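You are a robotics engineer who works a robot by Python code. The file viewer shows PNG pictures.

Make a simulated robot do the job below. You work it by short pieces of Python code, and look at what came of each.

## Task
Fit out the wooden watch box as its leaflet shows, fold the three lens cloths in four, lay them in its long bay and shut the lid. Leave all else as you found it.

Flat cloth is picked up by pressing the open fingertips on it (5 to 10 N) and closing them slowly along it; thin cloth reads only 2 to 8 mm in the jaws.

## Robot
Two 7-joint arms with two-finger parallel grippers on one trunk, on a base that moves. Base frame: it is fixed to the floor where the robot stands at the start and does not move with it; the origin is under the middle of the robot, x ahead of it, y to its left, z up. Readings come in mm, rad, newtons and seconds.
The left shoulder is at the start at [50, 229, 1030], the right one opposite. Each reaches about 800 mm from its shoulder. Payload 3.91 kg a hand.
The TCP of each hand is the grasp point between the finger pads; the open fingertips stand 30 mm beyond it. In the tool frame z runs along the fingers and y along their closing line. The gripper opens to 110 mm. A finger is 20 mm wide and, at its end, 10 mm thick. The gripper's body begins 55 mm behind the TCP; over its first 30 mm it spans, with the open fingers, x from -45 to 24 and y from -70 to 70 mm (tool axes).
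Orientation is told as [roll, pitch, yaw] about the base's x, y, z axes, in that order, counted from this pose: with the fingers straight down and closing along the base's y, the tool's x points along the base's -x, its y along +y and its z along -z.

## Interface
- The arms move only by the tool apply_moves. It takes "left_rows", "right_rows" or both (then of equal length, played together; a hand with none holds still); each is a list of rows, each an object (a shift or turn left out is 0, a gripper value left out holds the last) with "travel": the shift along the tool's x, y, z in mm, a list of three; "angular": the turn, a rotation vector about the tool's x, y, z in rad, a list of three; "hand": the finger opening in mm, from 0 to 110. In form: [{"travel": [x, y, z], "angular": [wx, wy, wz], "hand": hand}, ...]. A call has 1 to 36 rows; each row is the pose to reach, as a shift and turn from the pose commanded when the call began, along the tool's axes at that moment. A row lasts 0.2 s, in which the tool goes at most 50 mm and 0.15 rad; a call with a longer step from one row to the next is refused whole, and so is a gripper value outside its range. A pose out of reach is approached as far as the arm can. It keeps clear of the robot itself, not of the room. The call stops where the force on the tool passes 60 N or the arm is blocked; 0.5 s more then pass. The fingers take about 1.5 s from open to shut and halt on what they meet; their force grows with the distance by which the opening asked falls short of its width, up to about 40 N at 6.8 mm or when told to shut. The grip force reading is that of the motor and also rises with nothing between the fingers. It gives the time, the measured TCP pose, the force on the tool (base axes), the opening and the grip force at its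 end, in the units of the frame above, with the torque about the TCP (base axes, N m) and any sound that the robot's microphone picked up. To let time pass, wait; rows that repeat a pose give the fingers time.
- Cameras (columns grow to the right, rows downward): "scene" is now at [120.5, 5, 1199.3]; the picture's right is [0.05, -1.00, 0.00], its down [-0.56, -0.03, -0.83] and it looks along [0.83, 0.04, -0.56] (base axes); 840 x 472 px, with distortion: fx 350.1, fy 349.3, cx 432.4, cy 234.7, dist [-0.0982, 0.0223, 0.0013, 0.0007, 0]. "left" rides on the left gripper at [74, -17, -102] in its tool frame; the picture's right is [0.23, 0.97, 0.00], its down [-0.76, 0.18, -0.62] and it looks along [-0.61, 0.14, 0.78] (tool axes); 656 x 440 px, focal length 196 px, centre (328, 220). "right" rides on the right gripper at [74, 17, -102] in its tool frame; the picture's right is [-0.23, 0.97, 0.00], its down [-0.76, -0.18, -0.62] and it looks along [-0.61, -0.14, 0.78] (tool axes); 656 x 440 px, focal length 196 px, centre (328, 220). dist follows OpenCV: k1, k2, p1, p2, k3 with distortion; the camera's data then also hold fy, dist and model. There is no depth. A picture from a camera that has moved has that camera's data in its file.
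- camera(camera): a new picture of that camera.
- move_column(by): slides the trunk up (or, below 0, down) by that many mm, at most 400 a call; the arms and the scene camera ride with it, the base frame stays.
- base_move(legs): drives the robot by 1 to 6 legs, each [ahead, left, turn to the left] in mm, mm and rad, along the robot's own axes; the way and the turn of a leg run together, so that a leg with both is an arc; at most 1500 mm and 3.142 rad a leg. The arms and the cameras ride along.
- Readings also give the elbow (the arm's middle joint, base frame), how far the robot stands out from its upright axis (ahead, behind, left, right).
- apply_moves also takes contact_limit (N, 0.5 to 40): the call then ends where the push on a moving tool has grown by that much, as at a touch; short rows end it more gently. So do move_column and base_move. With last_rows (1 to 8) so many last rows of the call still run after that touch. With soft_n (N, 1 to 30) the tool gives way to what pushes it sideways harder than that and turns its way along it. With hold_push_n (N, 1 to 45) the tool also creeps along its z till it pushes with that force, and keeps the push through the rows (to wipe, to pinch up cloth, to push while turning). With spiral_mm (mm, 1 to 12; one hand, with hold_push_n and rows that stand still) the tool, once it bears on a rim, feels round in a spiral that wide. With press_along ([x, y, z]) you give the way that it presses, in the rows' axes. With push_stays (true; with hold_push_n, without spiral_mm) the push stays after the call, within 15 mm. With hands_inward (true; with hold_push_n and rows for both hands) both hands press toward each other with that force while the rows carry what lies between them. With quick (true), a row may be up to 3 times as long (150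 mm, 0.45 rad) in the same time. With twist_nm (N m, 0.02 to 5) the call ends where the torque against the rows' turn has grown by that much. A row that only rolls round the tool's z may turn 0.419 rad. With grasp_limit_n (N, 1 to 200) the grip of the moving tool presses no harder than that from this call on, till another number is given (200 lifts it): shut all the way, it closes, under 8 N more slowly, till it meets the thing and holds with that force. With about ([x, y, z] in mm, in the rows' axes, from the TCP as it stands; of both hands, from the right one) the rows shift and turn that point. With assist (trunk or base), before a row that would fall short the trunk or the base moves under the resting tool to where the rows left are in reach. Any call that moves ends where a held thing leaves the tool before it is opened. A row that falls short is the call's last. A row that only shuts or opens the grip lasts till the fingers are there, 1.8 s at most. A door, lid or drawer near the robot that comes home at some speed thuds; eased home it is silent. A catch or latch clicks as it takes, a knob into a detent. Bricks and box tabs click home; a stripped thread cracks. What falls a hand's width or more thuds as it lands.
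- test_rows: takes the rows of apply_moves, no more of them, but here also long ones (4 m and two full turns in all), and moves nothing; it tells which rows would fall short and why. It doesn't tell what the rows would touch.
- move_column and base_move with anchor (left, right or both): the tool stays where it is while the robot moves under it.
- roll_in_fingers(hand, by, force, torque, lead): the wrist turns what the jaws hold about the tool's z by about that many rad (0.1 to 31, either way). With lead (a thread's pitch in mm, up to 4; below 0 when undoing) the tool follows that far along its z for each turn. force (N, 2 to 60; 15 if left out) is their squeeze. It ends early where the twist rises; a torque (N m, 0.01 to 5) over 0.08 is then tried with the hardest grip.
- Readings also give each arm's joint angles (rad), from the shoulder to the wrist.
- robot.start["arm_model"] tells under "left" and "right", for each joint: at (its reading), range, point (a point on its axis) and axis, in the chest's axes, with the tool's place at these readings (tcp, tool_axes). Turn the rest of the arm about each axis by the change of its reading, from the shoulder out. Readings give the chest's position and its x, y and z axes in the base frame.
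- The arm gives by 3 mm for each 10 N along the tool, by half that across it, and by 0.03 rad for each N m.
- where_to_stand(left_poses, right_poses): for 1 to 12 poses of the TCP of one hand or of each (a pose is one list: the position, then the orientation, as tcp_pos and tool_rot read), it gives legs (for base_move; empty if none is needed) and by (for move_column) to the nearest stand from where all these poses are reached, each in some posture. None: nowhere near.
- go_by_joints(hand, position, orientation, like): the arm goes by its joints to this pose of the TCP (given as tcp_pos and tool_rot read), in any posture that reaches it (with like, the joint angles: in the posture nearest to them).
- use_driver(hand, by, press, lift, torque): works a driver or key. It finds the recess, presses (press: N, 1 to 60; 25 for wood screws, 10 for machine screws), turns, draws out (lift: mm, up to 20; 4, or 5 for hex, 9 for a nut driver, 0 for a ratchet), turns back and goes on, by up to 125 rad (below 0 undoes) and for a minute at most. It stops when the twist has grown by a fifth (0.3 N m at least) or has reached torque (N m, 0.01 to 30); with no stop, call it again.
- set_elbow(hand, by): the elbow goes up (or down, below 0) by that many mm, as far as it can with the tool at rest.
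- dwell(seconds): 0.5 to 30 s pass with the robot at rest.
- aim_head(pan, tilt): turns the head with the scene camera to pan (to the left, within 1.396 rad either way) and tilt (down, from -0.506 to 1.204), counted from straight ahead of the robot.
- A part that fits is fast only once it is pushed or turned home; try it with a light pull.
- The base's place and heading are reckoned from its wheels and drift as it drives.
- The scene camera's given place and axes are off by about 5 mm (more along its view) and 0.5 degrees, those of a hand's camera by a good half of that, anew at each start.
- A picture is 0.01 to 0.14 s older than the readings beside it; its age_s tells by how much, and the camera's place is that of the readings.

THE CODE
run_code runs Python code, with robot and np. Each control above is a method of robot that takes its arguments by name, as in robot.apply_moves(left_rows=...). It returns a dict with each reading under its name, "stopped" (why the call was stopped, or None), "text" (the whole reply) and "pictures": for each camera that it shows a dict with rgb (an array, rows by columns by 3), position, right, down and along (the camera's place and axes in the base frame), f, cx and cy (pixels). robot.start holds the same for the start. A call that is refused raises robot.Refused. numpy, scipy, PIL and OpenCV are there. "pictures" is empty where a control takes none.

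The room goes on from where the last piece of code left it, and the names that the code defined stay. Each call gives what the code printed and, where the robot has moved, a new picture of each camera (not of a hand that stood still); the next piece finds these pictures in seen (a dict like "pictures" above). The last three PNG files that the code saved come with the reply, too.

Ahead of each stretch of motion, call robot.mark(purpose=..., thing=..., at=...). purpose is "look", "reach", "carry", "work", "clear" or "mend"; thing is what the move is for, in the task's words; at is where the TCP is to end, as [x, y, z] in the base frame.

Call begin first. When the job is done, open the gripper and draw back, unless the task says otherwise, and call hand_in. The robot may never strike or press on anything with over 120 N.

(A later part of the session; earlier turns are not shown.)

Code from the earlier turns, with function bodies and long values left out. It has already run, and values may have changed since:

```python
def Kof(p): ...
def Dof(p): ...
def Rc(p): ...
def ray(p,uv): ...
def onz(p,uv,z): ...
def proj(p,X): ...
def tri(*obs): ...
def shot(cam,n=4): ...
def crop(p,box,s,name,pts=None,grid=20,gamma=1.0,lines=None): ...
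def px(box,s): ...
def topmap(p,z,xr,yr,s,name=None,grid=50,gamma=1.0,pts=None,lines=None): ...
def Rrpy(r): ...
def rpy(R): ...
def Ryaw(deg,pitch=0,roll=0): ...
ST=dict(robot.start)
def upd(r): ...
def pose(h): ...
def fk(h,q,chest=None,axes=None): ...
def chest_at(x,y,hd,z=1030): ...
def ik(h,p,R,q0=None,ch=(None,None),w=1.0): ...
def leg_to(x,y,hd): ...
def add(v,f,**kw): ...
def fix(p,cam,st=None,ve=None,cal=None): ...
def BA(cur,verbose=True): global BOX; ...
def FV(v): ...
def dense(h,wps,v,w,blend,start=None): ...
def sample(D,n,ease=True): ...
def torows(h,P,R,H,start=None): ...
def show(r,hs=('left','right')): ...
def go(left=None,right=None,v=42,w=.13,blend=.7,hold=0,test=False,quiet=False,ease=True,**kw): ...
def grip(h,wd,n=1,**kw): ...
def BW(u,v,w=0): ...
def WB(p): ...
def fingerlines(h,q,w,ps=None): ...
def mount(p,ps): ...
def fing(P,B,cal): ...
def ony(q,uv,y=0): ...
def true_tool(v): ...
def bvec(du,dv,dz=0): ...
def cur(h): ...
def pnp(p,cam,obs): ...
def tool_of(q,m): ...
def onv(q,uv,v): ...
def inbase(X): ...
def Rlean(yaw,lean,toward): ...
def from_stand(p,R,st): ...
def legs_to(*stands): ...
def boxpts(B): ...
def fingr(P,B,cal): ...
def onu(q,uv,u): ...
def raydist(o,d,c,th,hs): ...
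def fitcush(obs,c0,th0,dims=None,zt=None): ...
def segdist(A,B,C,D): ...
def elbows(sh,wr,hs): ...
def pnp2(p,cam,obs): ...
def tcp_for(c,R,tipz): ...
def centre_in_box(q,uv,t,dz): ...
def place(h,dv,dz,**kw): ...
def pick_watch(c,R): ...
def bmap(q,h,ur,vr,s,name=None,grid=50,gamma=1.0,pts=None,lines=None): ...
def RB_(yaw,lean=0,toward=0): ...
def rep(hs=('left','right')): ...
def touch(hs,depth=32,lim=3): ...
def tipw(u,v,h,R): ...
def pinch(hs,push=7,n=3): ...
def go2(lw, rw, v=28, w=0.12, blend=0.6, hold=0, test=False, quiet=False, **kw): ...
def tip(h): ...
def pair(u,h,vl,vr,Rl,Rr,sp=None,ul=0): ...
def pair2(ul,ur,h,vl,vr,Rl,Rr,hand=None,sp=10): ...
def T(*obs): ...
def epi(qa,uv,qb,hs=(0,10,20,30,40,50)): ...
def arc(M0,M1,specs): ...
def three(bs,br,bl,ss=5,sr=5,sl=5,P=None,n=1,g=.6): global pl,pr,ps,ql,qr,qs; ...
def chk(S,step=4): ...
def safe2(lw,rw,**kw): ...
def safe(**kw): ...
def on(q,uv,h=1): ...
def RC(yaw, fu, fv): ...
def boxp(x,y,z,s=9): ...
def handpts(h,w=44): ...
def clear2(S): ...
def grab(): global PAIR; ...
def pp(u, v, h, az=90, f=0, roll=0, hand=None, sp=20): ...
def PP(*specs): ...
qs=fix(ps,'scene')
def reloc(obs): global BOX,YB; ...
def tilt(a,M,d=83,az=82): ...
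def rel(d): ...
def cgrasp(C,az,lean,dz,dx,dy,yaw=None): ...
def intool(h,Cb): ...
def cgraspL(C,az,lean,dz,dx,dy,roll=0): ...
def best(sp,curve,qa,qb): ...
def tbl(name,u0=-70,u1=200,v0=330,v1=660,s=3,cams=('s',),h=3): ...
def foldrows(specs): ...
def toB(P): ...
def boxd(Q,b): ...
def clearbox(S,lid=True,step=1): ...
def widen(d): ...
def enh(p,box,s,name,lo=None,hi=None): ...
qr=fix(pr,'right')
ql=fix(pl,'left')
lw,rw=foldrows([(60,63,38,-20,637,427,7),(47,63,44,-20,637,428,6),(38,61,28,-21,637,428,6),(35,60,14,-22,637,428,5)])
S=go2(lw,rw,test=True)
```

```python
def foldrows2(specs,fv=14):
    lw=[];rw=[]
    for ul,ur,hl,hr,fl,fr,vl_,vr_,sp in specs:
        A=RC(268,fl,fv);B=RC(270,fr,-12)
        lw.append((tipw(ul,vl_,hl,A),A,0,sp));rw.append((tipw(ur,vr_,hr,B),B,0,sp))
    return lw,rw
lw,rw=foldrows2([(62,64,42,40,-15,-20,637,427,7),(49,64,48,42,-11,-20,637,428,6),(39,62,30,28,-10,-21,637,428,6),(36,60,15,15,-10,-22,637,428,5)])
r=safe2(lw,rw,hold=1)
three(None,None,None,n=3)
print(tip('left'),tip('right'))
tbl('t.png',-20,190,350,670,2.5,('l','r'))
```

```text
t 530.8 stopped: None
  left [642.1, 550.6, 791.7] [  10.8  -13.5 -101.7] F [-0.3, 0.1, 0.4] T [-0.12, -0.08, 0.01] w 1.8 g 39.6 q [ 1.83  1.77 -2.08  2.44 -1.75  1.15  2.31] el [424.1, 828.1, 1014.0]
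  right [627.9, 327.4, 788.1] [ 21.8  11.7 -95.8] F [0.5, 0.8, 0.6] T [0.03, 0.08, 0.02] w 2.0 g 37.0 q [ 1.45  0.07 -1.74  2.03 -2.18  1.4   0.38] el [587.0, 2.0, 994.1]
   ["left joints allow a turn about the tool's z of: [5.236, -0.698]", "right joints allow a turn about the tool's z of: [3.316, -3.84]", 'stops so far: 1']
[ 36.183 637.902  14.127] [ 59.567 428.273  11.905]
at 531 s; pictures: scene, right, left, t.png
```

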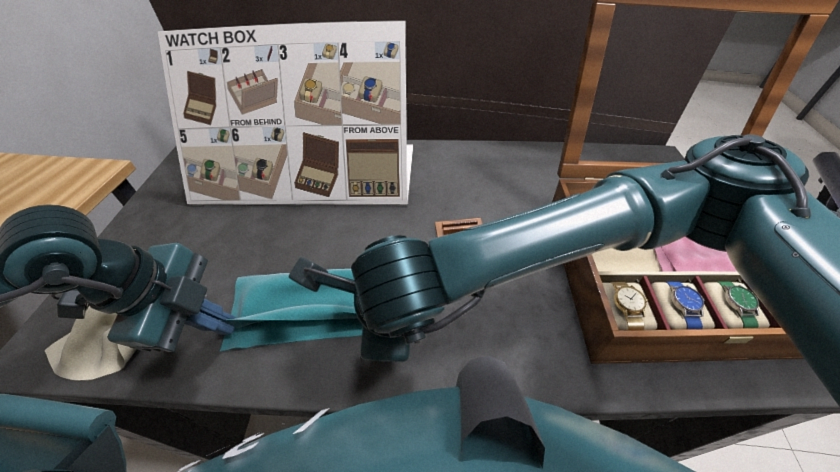

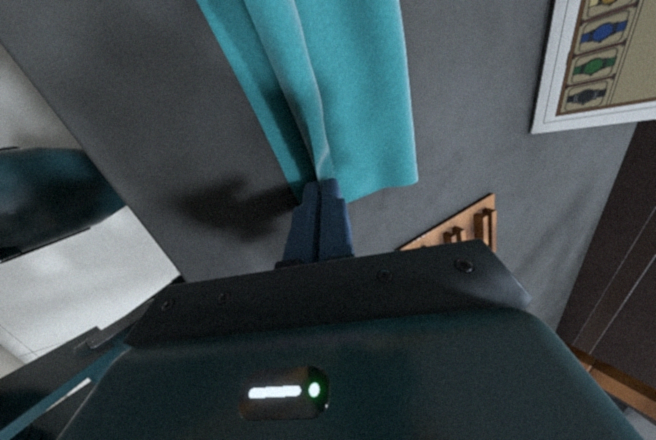

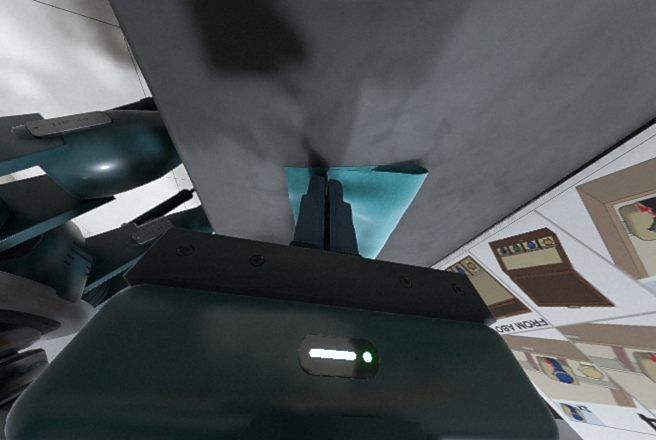

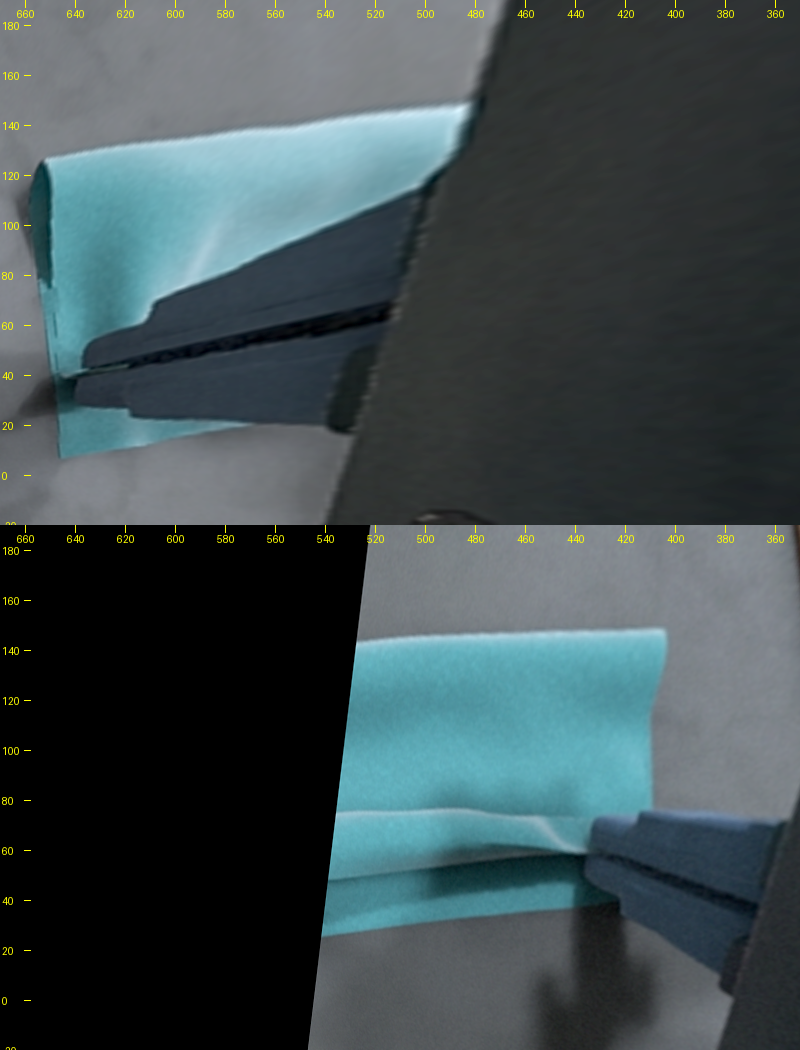

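```python
Rlf=RC(268,-10,14);Rrf=RC(270,-22,-12);Rlg=RC(268,-4,14)
lw=[(tipw(34,638,15,Rlf),Rlf,18,8),(tipw(19,648,26,Rlg),Rlg,18,9),(tipw(22,645,62,RC(262,3,12)),RC(262,3,12),24,18)]
rw=[(tipw(59,428,15,Rrf),Rrf,18,8),(tipw(44,418,28,Rrf),Rrf,18,9),(tipw(38,420,64,RC(262,-18,-10)),RC(262,-18,-10),24,18)]
robot.mark(purpose='clear',thing='teal lens cloth',at=list(lw[-1][0]))
S=go2(lw,rw,test=True)
r=safe2([lw[0]],[rw[0]],hold=2,quiet=True)
r=safe2(lw[1:],rw[1:])
three(None,None,None,n=3)
tbl('t.png',-20,180,370,690,2.5,('l','r','s'))
```

```text
7 rows; every row is in reach
t 533.6 stopped: None
  left [635.9, 558.9, 840.5] [  -1.1  -12.4 -106.5] F [-0.3, 0.4, 0.6] T [-0.06, -0.06, 0.01] w 23.3 g 0.0 q [ 1.89  1.67 -1.91  2.36 -1.42  1.47  2.2 ] el [453.9, 823.9, 1024.1]
  right [607.4, 322.6, 838.3] [  16.7   12.3 -104.5] F [0.1, 0.4, 0.1] T [-0.03, 0.0, 0.0] w 24.0 g 0.0 q [ 1.5   0.07 -1.59  2.09 -2.    1.53  0.5 ] el [589.0, 0.9, 1012.0]
   ["left joints allow a turn about the tool's z of: [5.061, -0.698]", "right joints allow a turn about the tool's z of: [2.793, -3.665]", 'stops so far: 1']
at 534 s; pictures: scene, right, left, t.png
```

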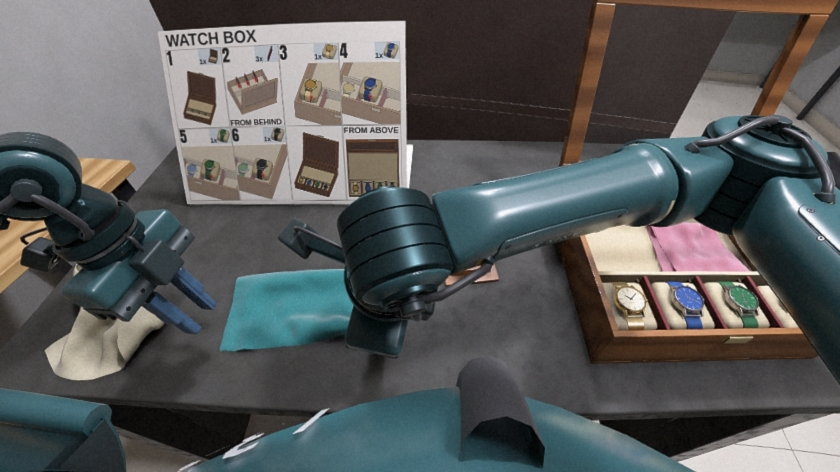

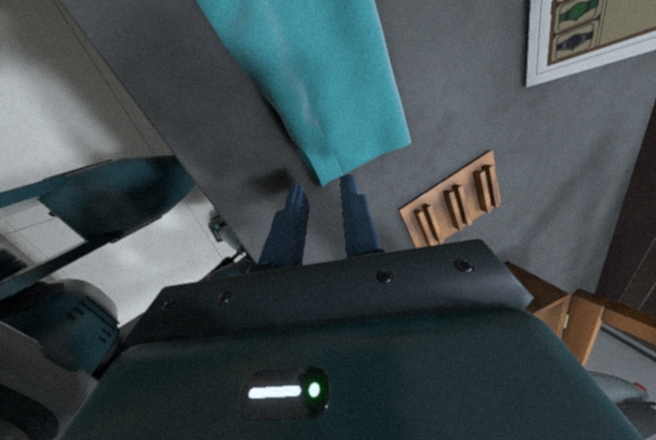

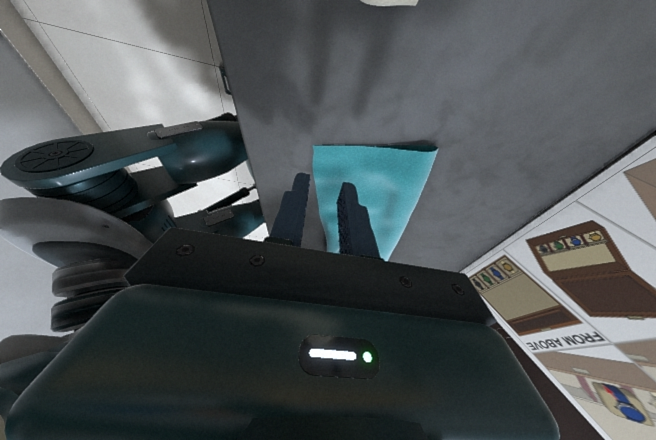

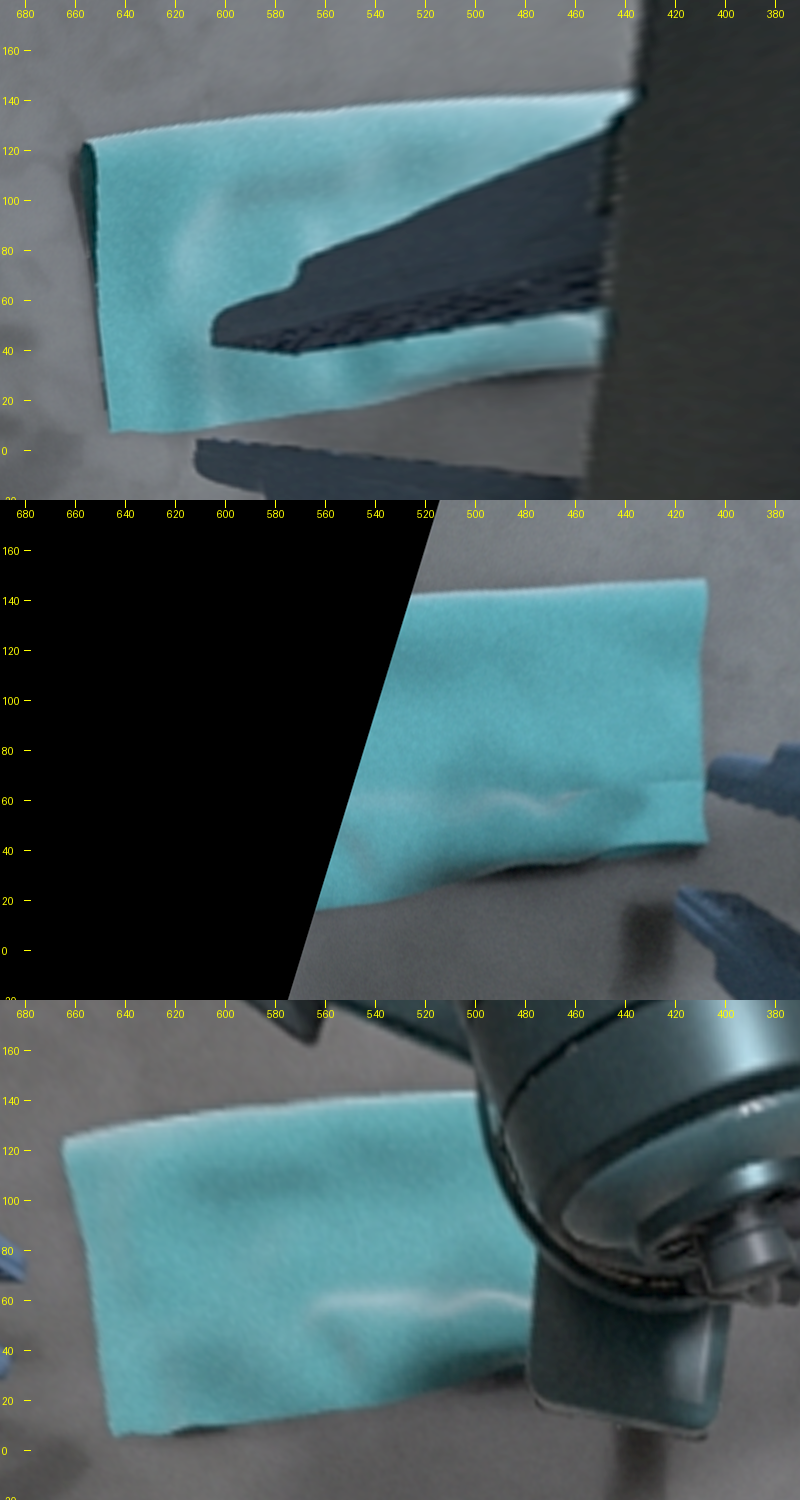

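```python
three((200,100,620,400),(0,0,656,440),(0,0,656,440),2.5,1.6,1.6)
rep()
print(ST['robot x, y, heading'])
```

```text
left box [ 23.7 652.5  91.6] yaw 261.7 w 23.3 F [-0.3, 0.4, 0.6] el [-194.  889.  275.]
right box [ 29.  414.5  89.4] yaw 263.7 w 24.0 F [0.1, 0.4, 0.1] el [ 57.  93. 263.]
[292.0, 307.8, -0.227]
at 534 s; pictures: s.png, r.png, l.png
```

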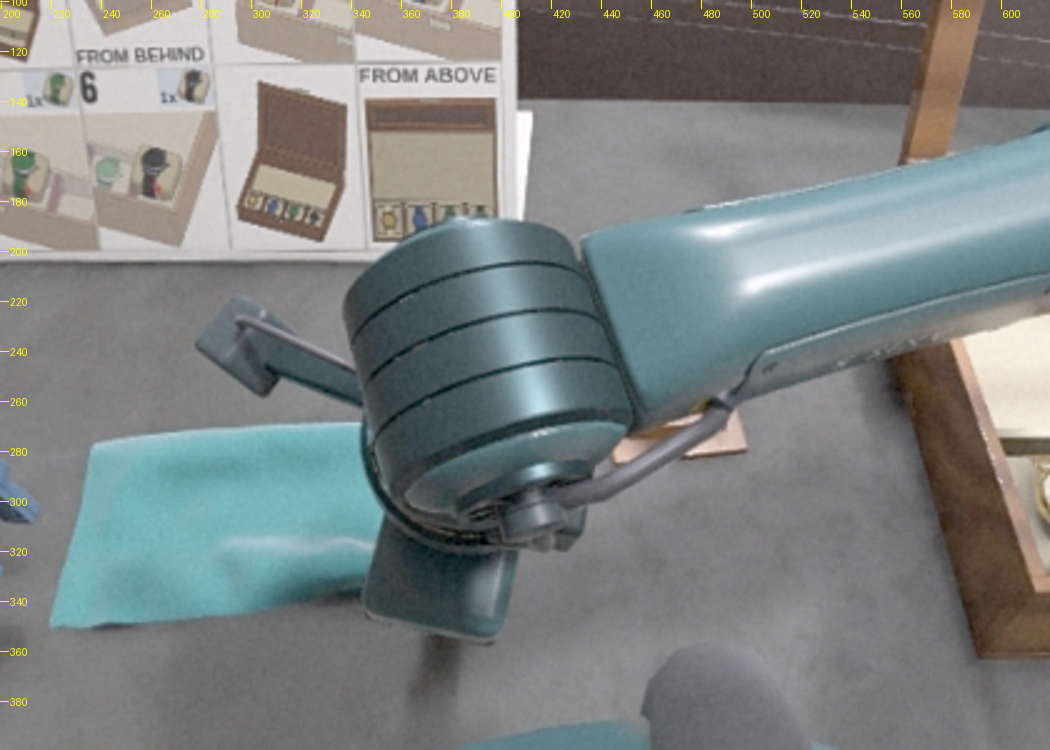

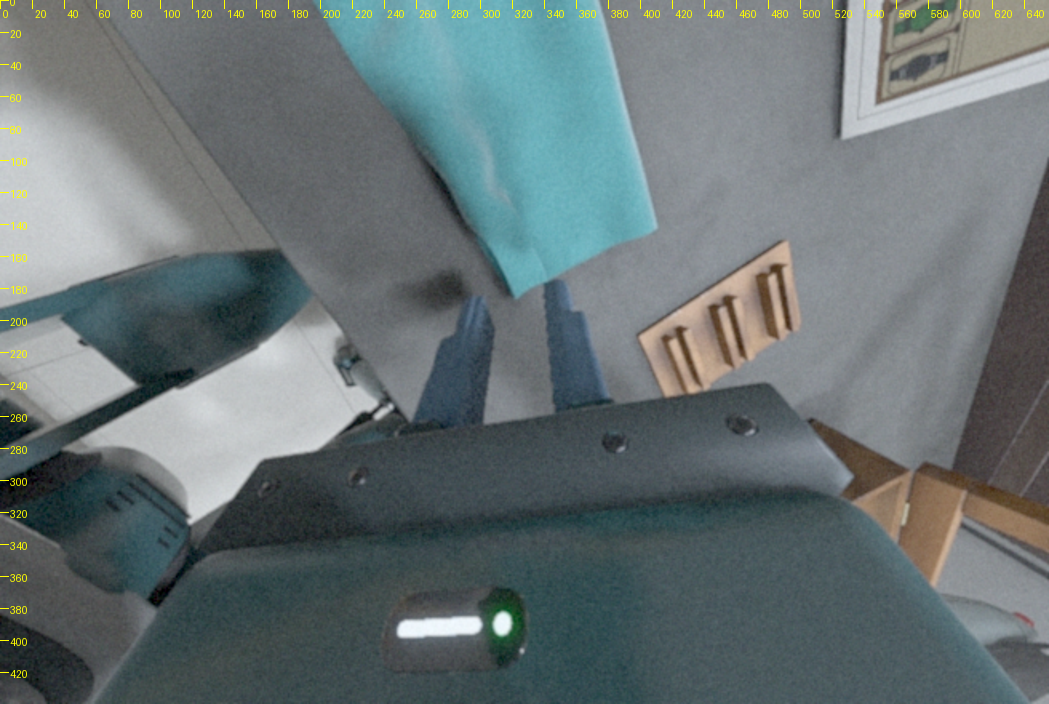

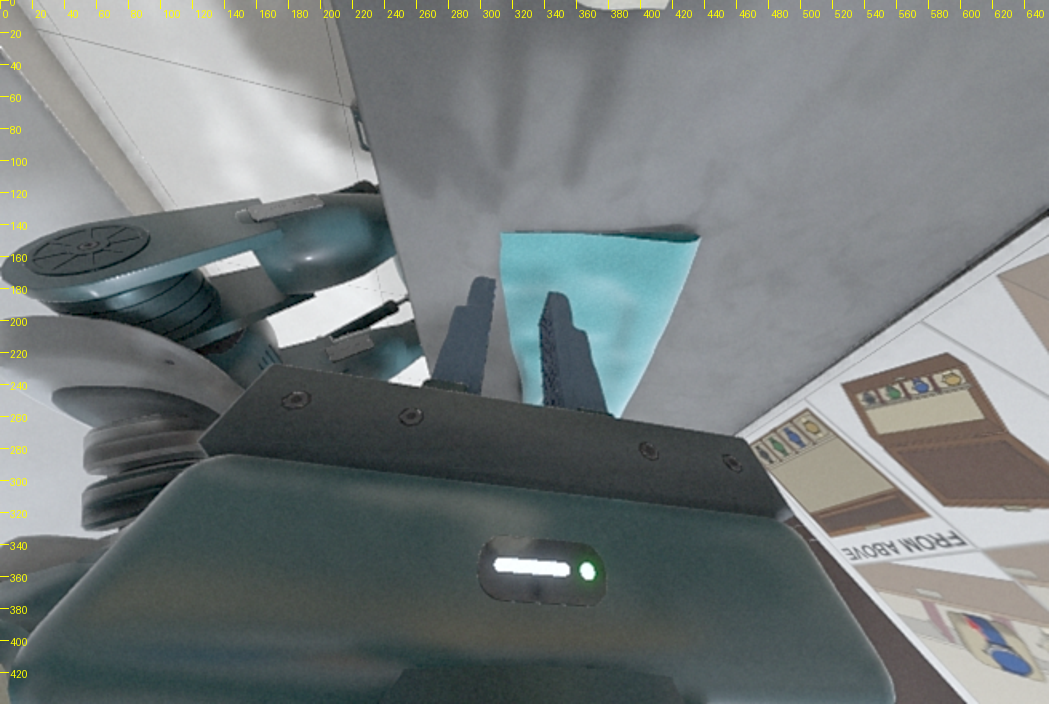

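```python
tbl('t.png',-20,180,380,690,3,('s','r'))
az=6
def midposes(c_near,c_far,az,h,ll=17,lr=21):
    RL=RB_(180+az,ll,az);RR=RB_(180+az,lr,180+az)
    return (tipw(c_far[0],c_far[1],h,RL),RL),(tipw(c_near[0],c_near[1],h,RR),RR)
L,R=midposes((40,526),(123,535),az,18)
for h,(p,Rm) in(('left',L),('right',R)):
    q,e=ik(h,p,Rm,None);print(h,q.round(2),round(e,1),WB(fk(h,q)[0][3]).round(),'now',ST[h+'_joint angles'])
print([ (j['range']) for j in robot.start['arm_model']['right']['joints']] if 'joints' in robot.start['arm_model']['right'] else robot.start['arm_model']['right'].keys())
```

```text
left [ 1.63  0.87 -1.83  1.83 -1.32  1.48  1.1 ] 0.0 [ 21. 784. 293.] now [1.888, 1.67, -1.908, 2.36, -1.422, 1.466, 2.196]
right [ 1.22 -0.36 -1.56  1.6  -2.26  1.76  1.68] 0.0 [ 24. 226. 188.] now [1.501, 0.072, -1.587, 2.086, -1.997, 1.532, 0.501]
dict_keys(['at', 'range', 'point', 'axis', 'slides', 'tcp', 'tool_axes'])
at 534 s; pictures: t.png
```

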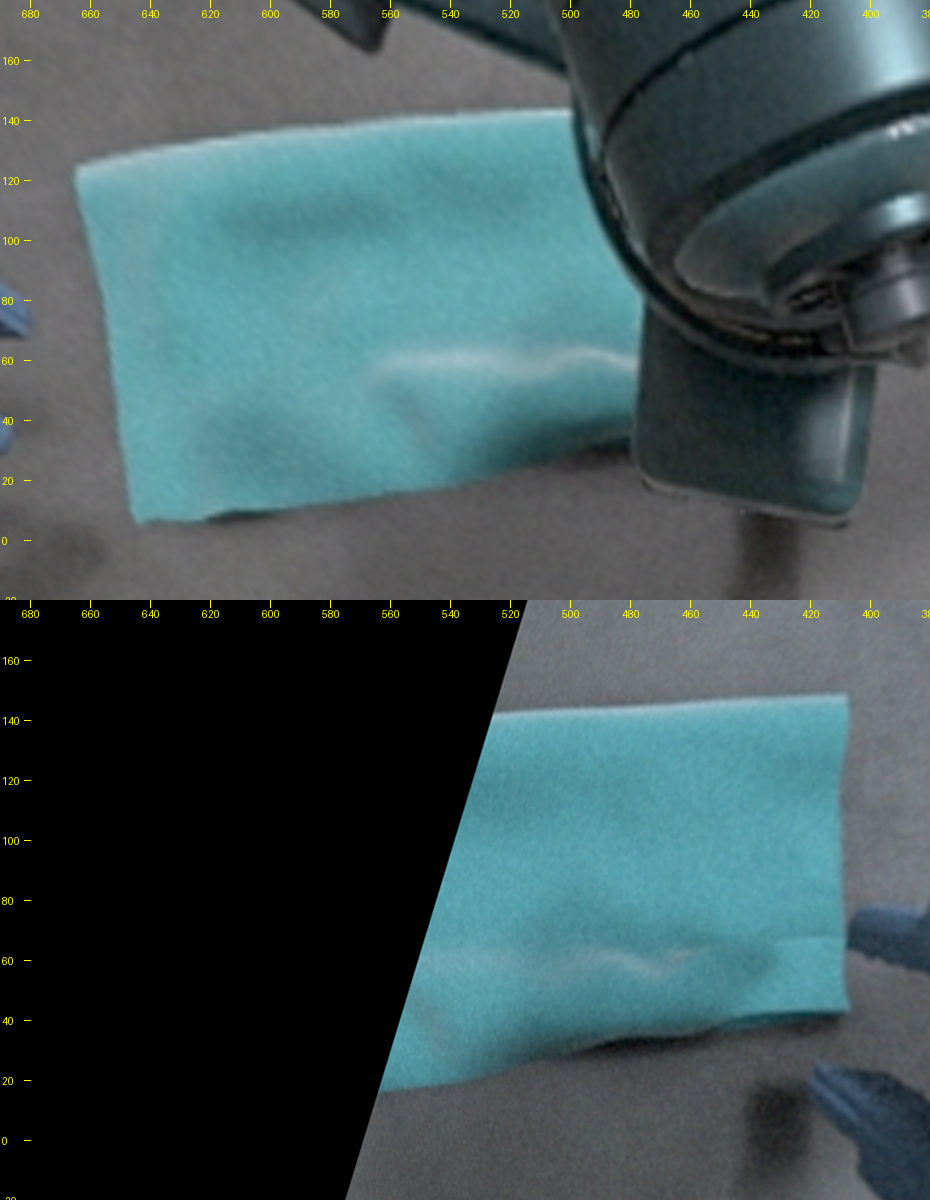

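```python
three((270,290,360,350),(230,20,370,195),(300,200,400,270),10,6,8,n=6,g=.9)
```

```text
at 534 s; pictures: s.png, r.png, l.png
```

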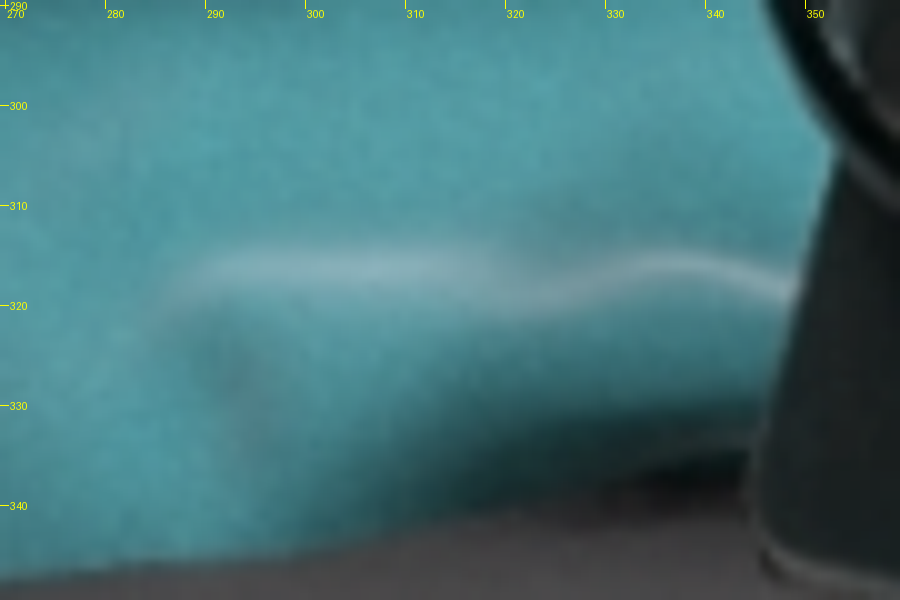

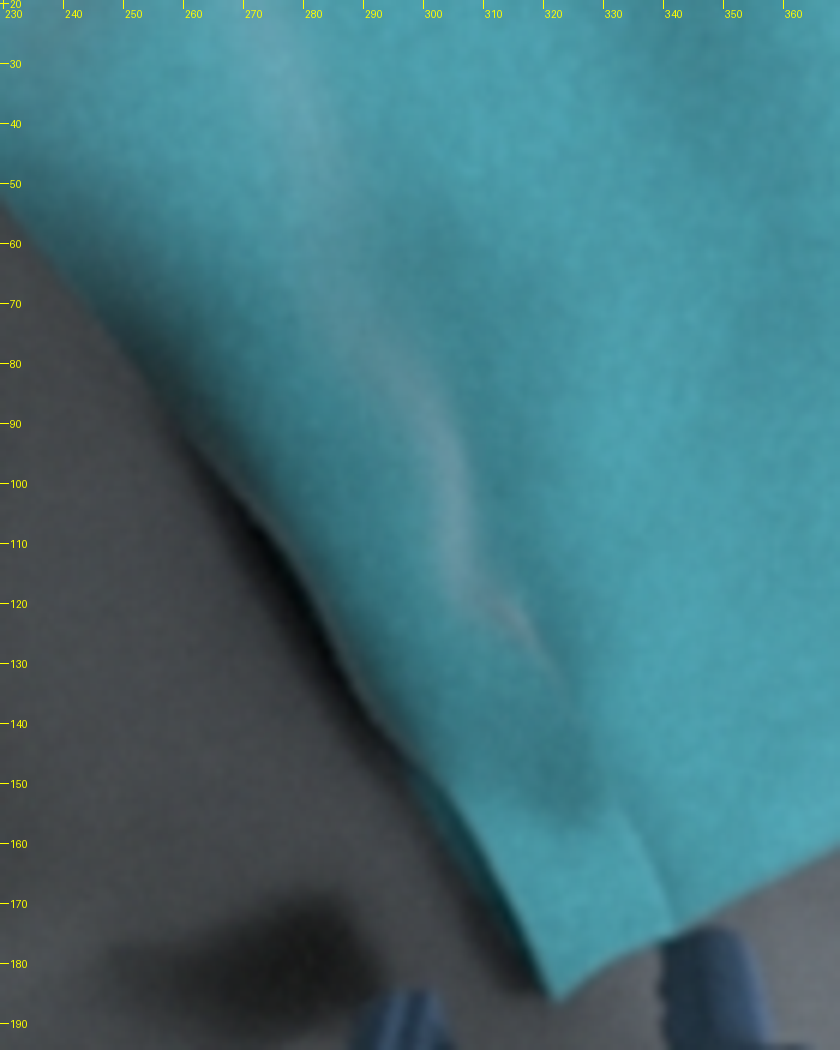

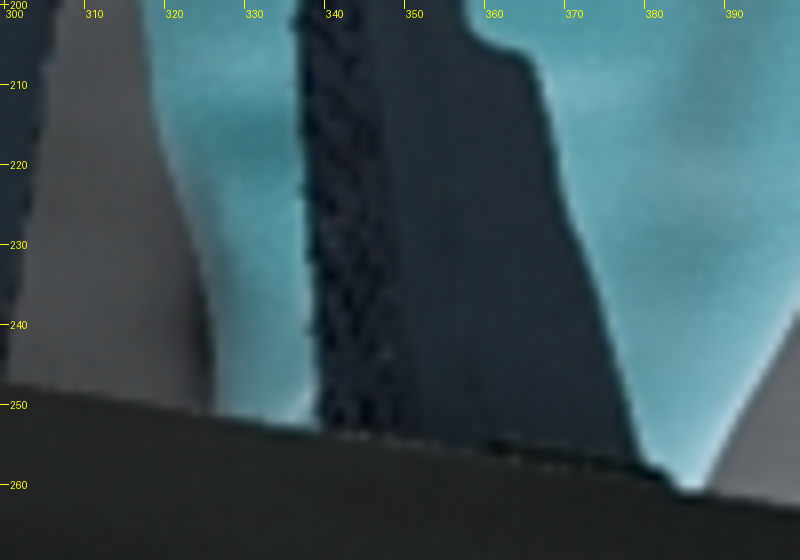

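```python
az=6
L,R=midposes((41.5,525.5),(124.5,534.5),az,20)
L2,R2=midposes((33,515),(130,548),az+4,52)
Rm1=RC(228,14,6);Rm2=RC(228,-21,-6)
lw=[(tipw(96,612,68,Rm1),Rm1,50,36),(L2[0],L2[1],78,30),(L[0],L[1],80,16)]
rw=[(tipw(26,465,68,Rm2),Rm2,50,36),(R2[0],R2[1],78,30),(R[0],R[1],80,16)]
S=go2(lw,rw,test=True);print(clear2(S));chk(S,3)
print(robot.start['arm_model']['right']['range'])
```

```text
15 rows; every row is in reach
[119, 107, 97, 90, 85, 79, 71, 62, 54, 49, 45, 41, 35, 30, 27]
left 0 [ 29. 642.  63.] [ 1.89  1.61 -1.91  2.33 -1.4   1.47  2.16] 0.0 [-177.  888.  281.]
left 3 [ 70. 623.  66.] [ 1.85  1.35 -1.9   2.13 -1.31  1.5   1.88] 0.0 [-101.  869.  303.]
left 6 [102. 600.  65.] [ 1.81  1.15 -1.88  1.97 -1.26  1.53  1.58] 0.0 [-45. 840. 314.]
left 9 [119. 568.  57.] [ 1.75  1.   -1.86  1.88 -1.25  1.52  1.3 ] 0.0 [ -8. 812. 314.]
left 12 [127. 541.  36.] [ 1.69  0.89 -1.86  1.82 -1.27  1.5   1.11] 0.0 [ 17. 788. 306.]
left -1 [124. 534.  20.] [ 1.66  0.86 -1.87  1.82 -1.3   1.47  1.1 ] 0.0 [ 23. 782. 300.]
right 0 [ 37. 425.  64.] [ 1.5   0.05 -1.58  2.07 -2.    1.55  0.57] 0.0 [ 57. 101. 264.]
right 3 [ 30. 449.  67.] [ 1.47 -0.07 -1.56  2.   -2.03  1.65  0.91] 0.0 [ 56. 139. 254.]
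right 6 [ 27. 474.  65.] [ 1.42 -0.18 -1.54  1.9  -2.07  1.72  1.22] 0.0 [ 51. 172. 241.]
right 9 [ 31. 500.  57.] [ 1.36 -0.27 -1.53  1.78 -2.13  1.76  1.5 ] 0.0 [ 43. 199. 225.]
right 12 [ 37. 520.  36.] [ 1.3  -0.34 -1.55  1.65 -2.19  1.75  1.69] 0.0 [ 33. 220. 208.]
right -1 [ 41. 525.  20.] [ 1.27 -0.35 -1.59  1.6  -2.21  1.73  1.71] 0.0 [ 29. 225. 202.]
sep [217, 203, 190, 178, 169, 159, 146, 133, 121, 112, 105, 100, 92, 86, 83]
[[-1.15192, 2.96706], [-0.40143, 2.56563], [-2.56563, 2.56563], [0.03491, 2.51327], [-2.86234, 2.86234], [-2.00713, 2.00713], [-3.00197, 3.00197]]
at 534 s; pictures: scene
```

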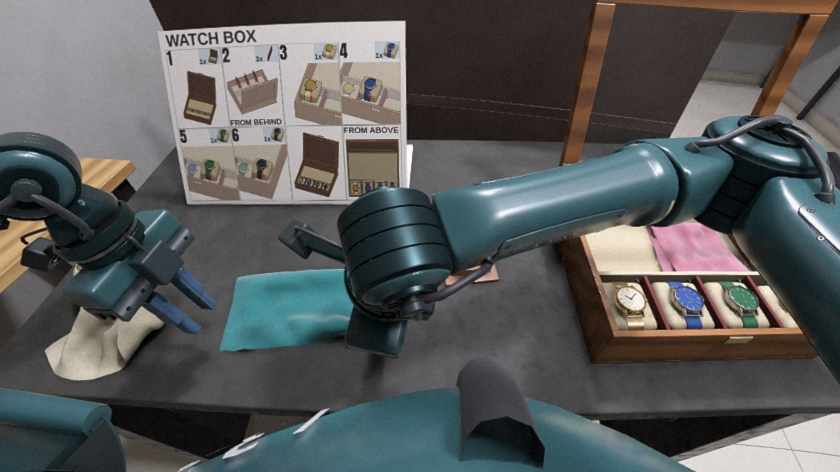

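```python
robot.mark(purpose='reach',thing='teal lens cloth, middle line for the second fold',at=L[0].round().tolist())
r=safe2(lw,rw)
rep()
three(None,(150,60,500,300),(150,60,500,300),sr=3,sl=3)
tbl('t.png',-20,180,380,690,2,('s','r','l'))
```

```text
t 537.2 stopped: None
  left [727.1, 428.3, 797.1] [ -0.1 -16.8 177.4] F [0.3, -0.2, 0.4] T [0.02, 0.03, 0.0] w 79.4 g 0.0 q [ 1.7   0.86 -1.92  1.83 -1.28  1.44  1.09] el [654.0, 685.9, 1055.9]
  right [624.5, 430.3, 794.3] [  0.   20.6 177.7] F [0.8, 0.1, 0.5] T [-0.02, 0.12, 0.0] w 79.9 g 0.0 q [ 1.34 -0.35 -1.63  1.6  -2.14  1.67  1.74] el [584.8, 134.0, 967.0]
   ["left joints allow a turn about the tool's z of: [4.014, -1.92]", "right joints allow a turn about the tool's z of: [1.396, -4.887]", 'stops so far: 1']
left box [132.5 536.2  48.2] yaw 185.6 w 79.4 F [0.3, -0.2, 0.4] el [ 24. 781. 307.]
right box [ 30.7 523.5  45.4] yaw 185.9 w 79.9 F [0.8, 0.1, 0.5] el [ 33. 225. 218.]
at 537 s; pictures: scene, right, left, r.png, l.png, t.png
```

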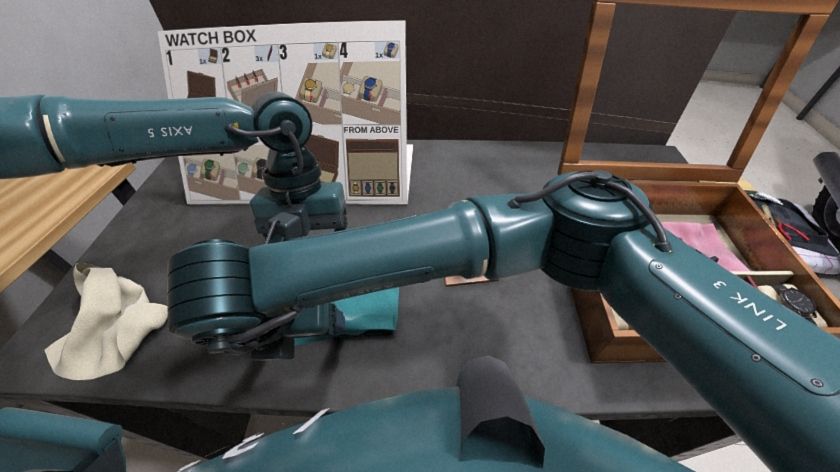

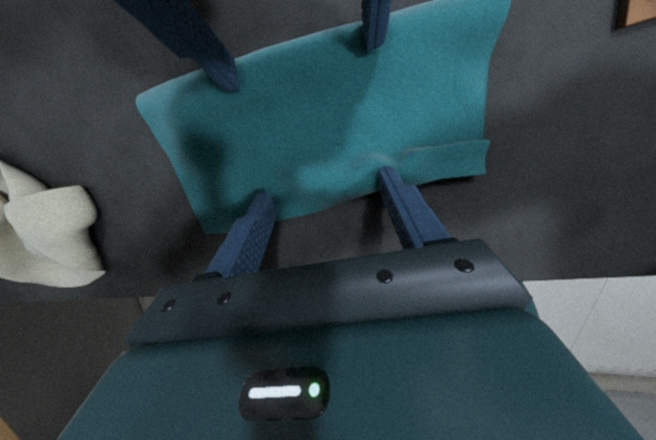

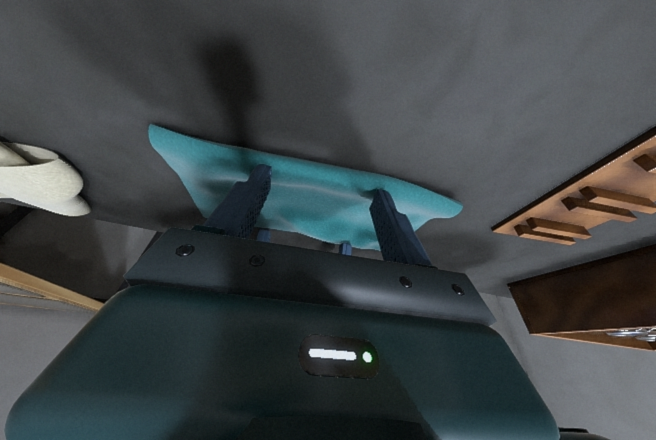

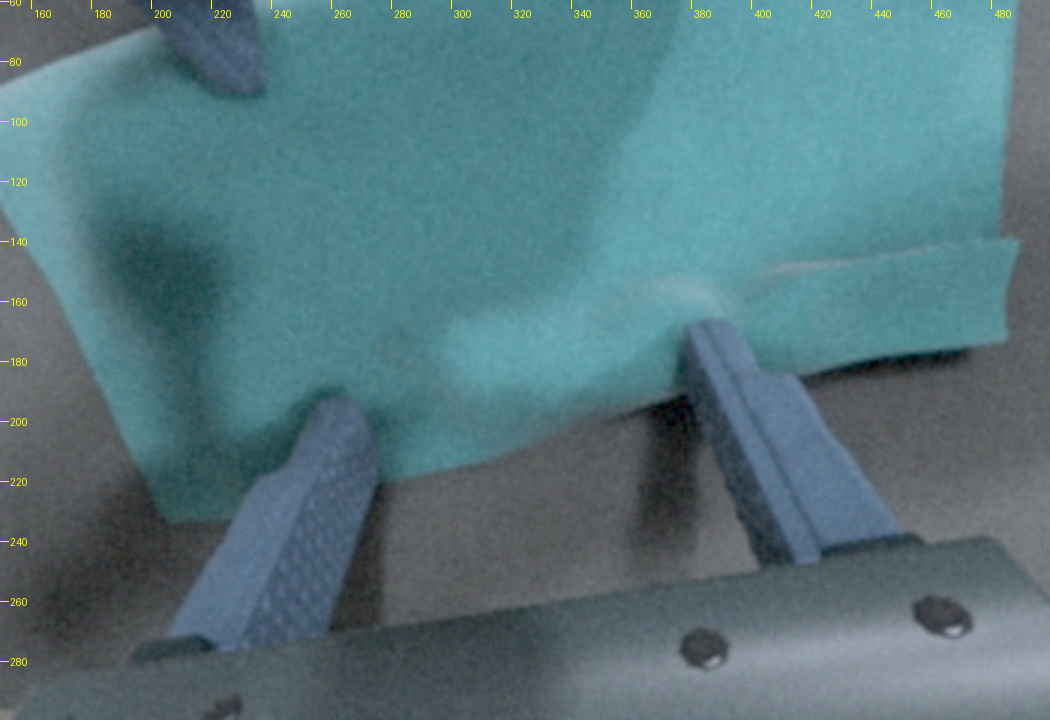

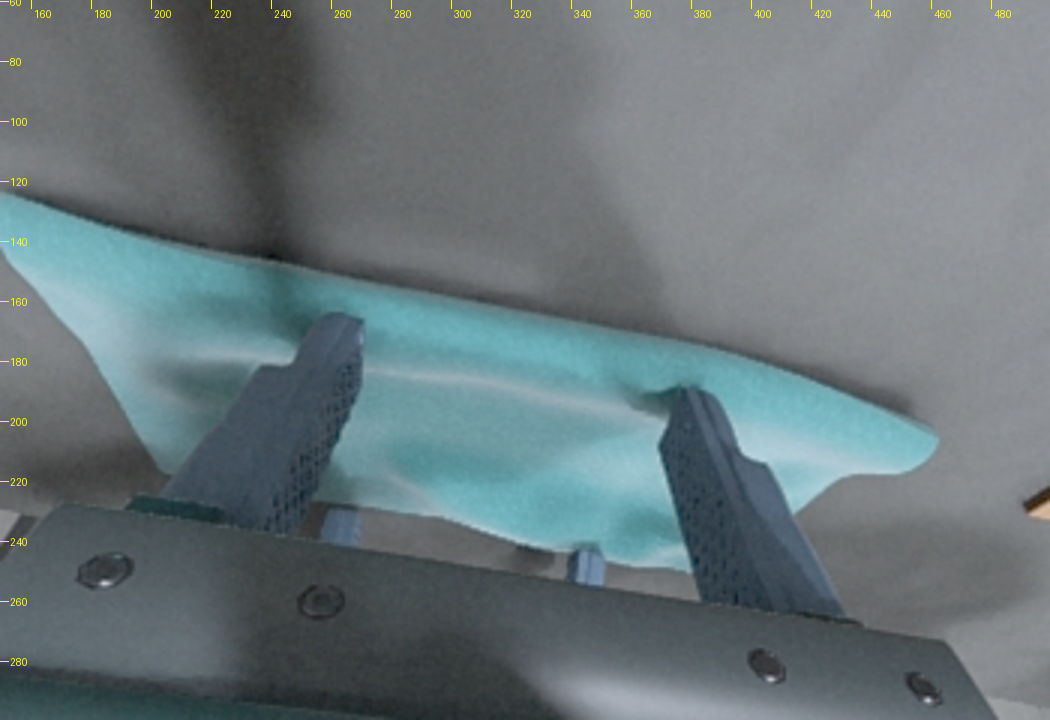

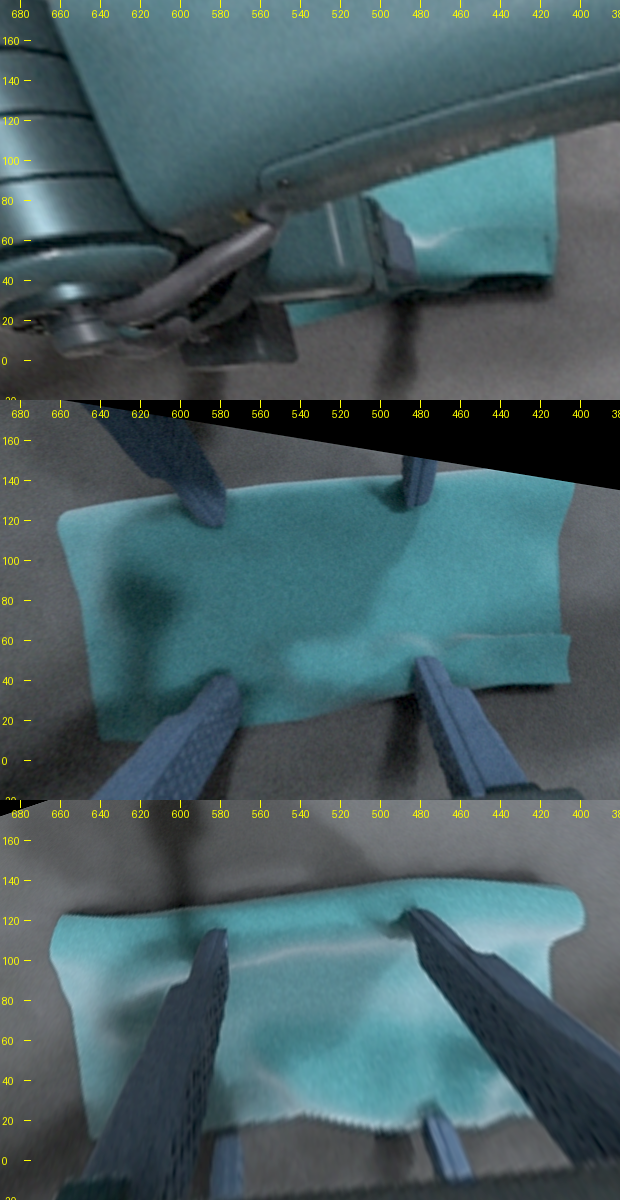

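```python
robot.mark(purpose='work',thing='teal lens cloth: pinch up the middle for the second fold',at=(L[0]-[0,0,17]).round().tolist())
r=touch(['left','right'],22,3)
print(tip('left'),tip('right'))
```

```text
touch: stopped in row 5 (right hand): the force on the tool changed by as much as was asked; the commanded pose now lies on the row's line, as far along as the tool got
left box [132.6 536.1  36.6] yaw 185.7 w 79.4 F [0.2, 0.1, 0.2] el [ 25. 780. 301.]
right box [ 31.4 523.9  33.9] yaw 185.9 w 79.9 F [0.0, -0.4, 1.3] el [ 33. 224. 214.]
[123.989 535.269   7.855] [ 41.971 524.887   5.81 ]
at 539 s; pictures: scene, right, left
```

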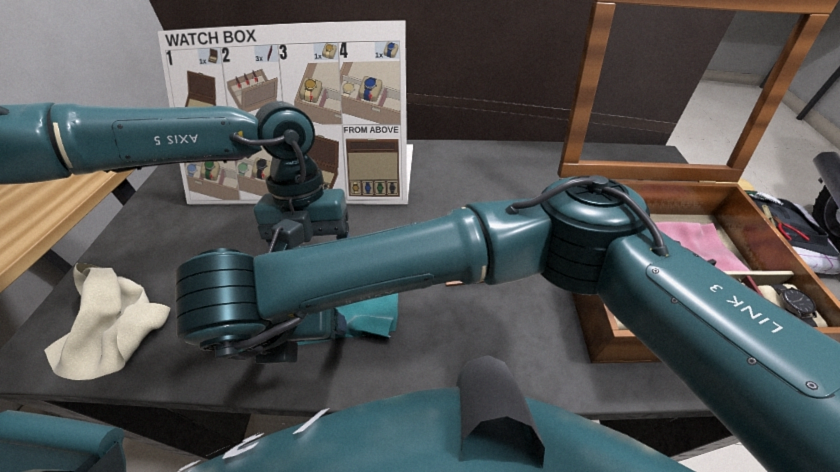

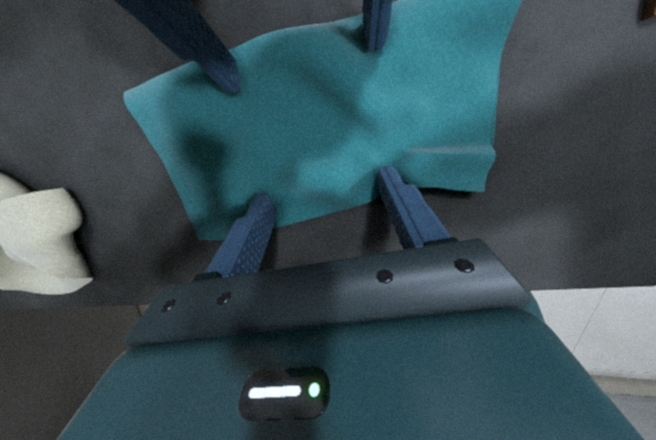

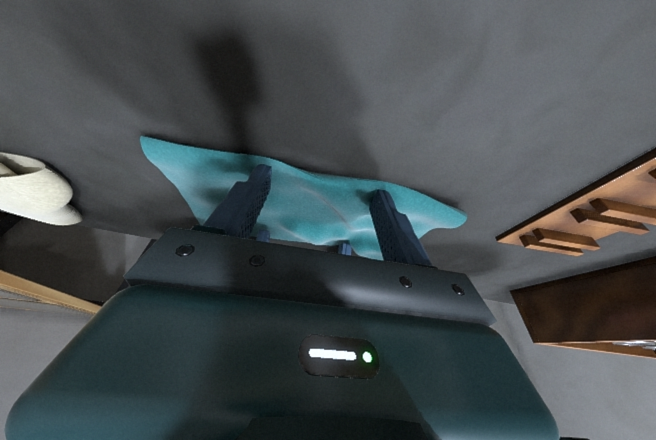

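```python
r=pinch(['left','right'],7,7)
print(tip('left'),tip('right'))
```

```text
t 551.6 stopped: None
  left [725.4, 427.6, 781.8] [ -0.1 -16.5 177.4] F [-0.2, 0.9, 8.2] T [0.01, -0.1, 0.0] w 3.3 g 14.2 q [ 1.66  0.85 -1.92  1.82 -1.31  1.42  1.09] el [655.0, 685.1, 1048.1]
  right [625.7, 430.2, 782.5] [ -0.2  20.9 177.5] F [0.4, -0.7, 9.3] T [-0.09, -0.06, 0.0] w 8.4 g 31.1 q [ 1.32 -0.35 -1.66  1.59 -2.16  1.64  1.75] el [584.0, 132.9, 962.1]
   ["left joints allow a turn about the tool's z of: [4.014, -1.92]", "right joints allow a turn about the tool's z of: [1.396, -4.887]", 'stops so far: 1']
left box [130.9 535.2  32.9] yaw 185.6 w 3.3 F [-0.2, 0.9, 8.2] el [ 25. 780. 299.]
right box [ 31.9 523.6  33.6] yaw 185.7 w 8.4 F [0.4, -0.7, 9.3] el [ 33. 223. 213.]
[122.434 534.45    4.112] [ 42.508 524.795   5.553]
at 552 s; pictures: scene, right, left
```

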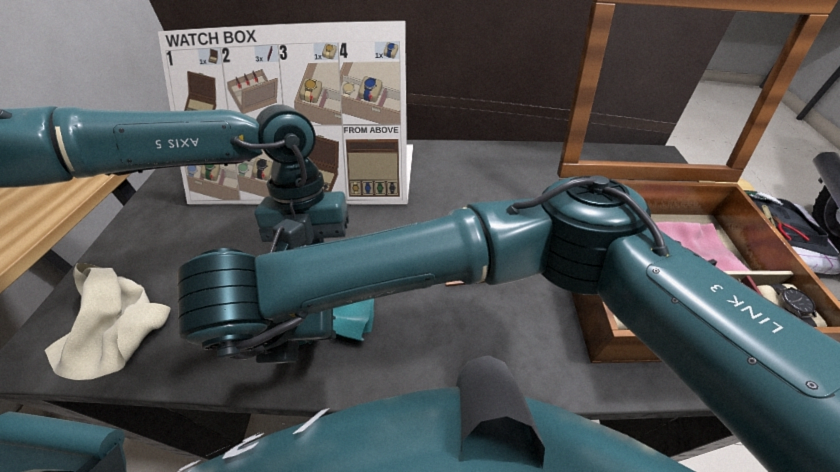

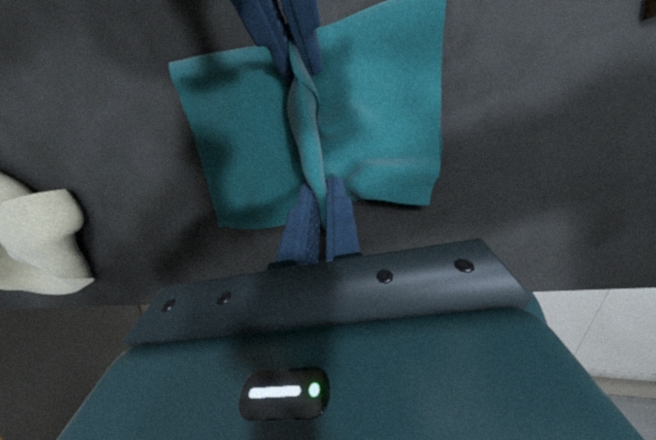

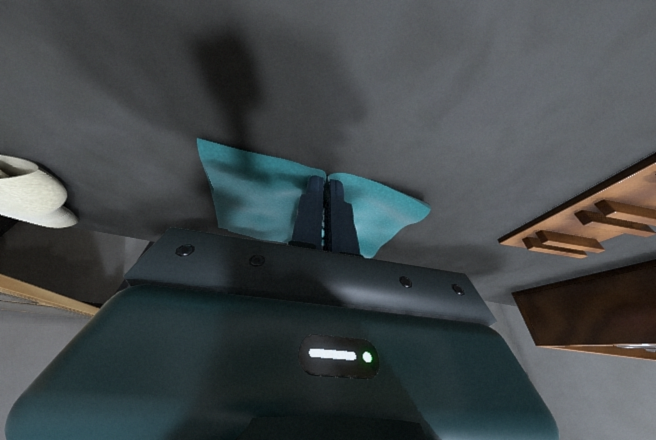

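```python
robot.mark(purpose='work',thing='teal lens cloth: lift by the middle so the halves fold together',at=(pose('left')[0]+[0,0,125]).round().tolist())
P0={h:pose(h) for h in('left','right')}
lw=[(P0['left'][0]+[0,0,50],P0['left'][1],0,14)];rw=[(P0['right'][0]+[0,0,50],P0['right'][1],0,14)]
r=safe2(lw,rw)
three((200,230,420,390),(150,0,500,300),(150,60,500,300),4,3,3)
```

```text
t 553.1 stopped: None
  left [725.5, 428.2, 828.5] [  0.  -16.7 177.5] F [-0.5, 0.0, 0.2] T [0.0, -0.07, -0.01] w 3.3 g 13.7 q [ 1.74  0.87 -1.87  1.85 -1.24  1.51  1.1 ] el [650.0, 691.0, 1064.9]
  right [626.8, 430.8, 829.2] [ -0.3  20.6 177.5] F [-0.1, 0.0, -0.4] T [-0.02, -0.04, 0.0] w 8.1 g 31.2 q [ 1.39 -0.36 -1.55  1.61 -2.09  1.72  1.73] el [588.2, 134.0, 983.8]
   ["left joints allow a turn about the tool's z of: [4.014, -1.92]", "right joints allow a turn about the tool's z of: [1.396, -4.887]", 'stops so far: 1']
at 553 s; pictures: scene, right, left, s.png, r.png, l.png
```

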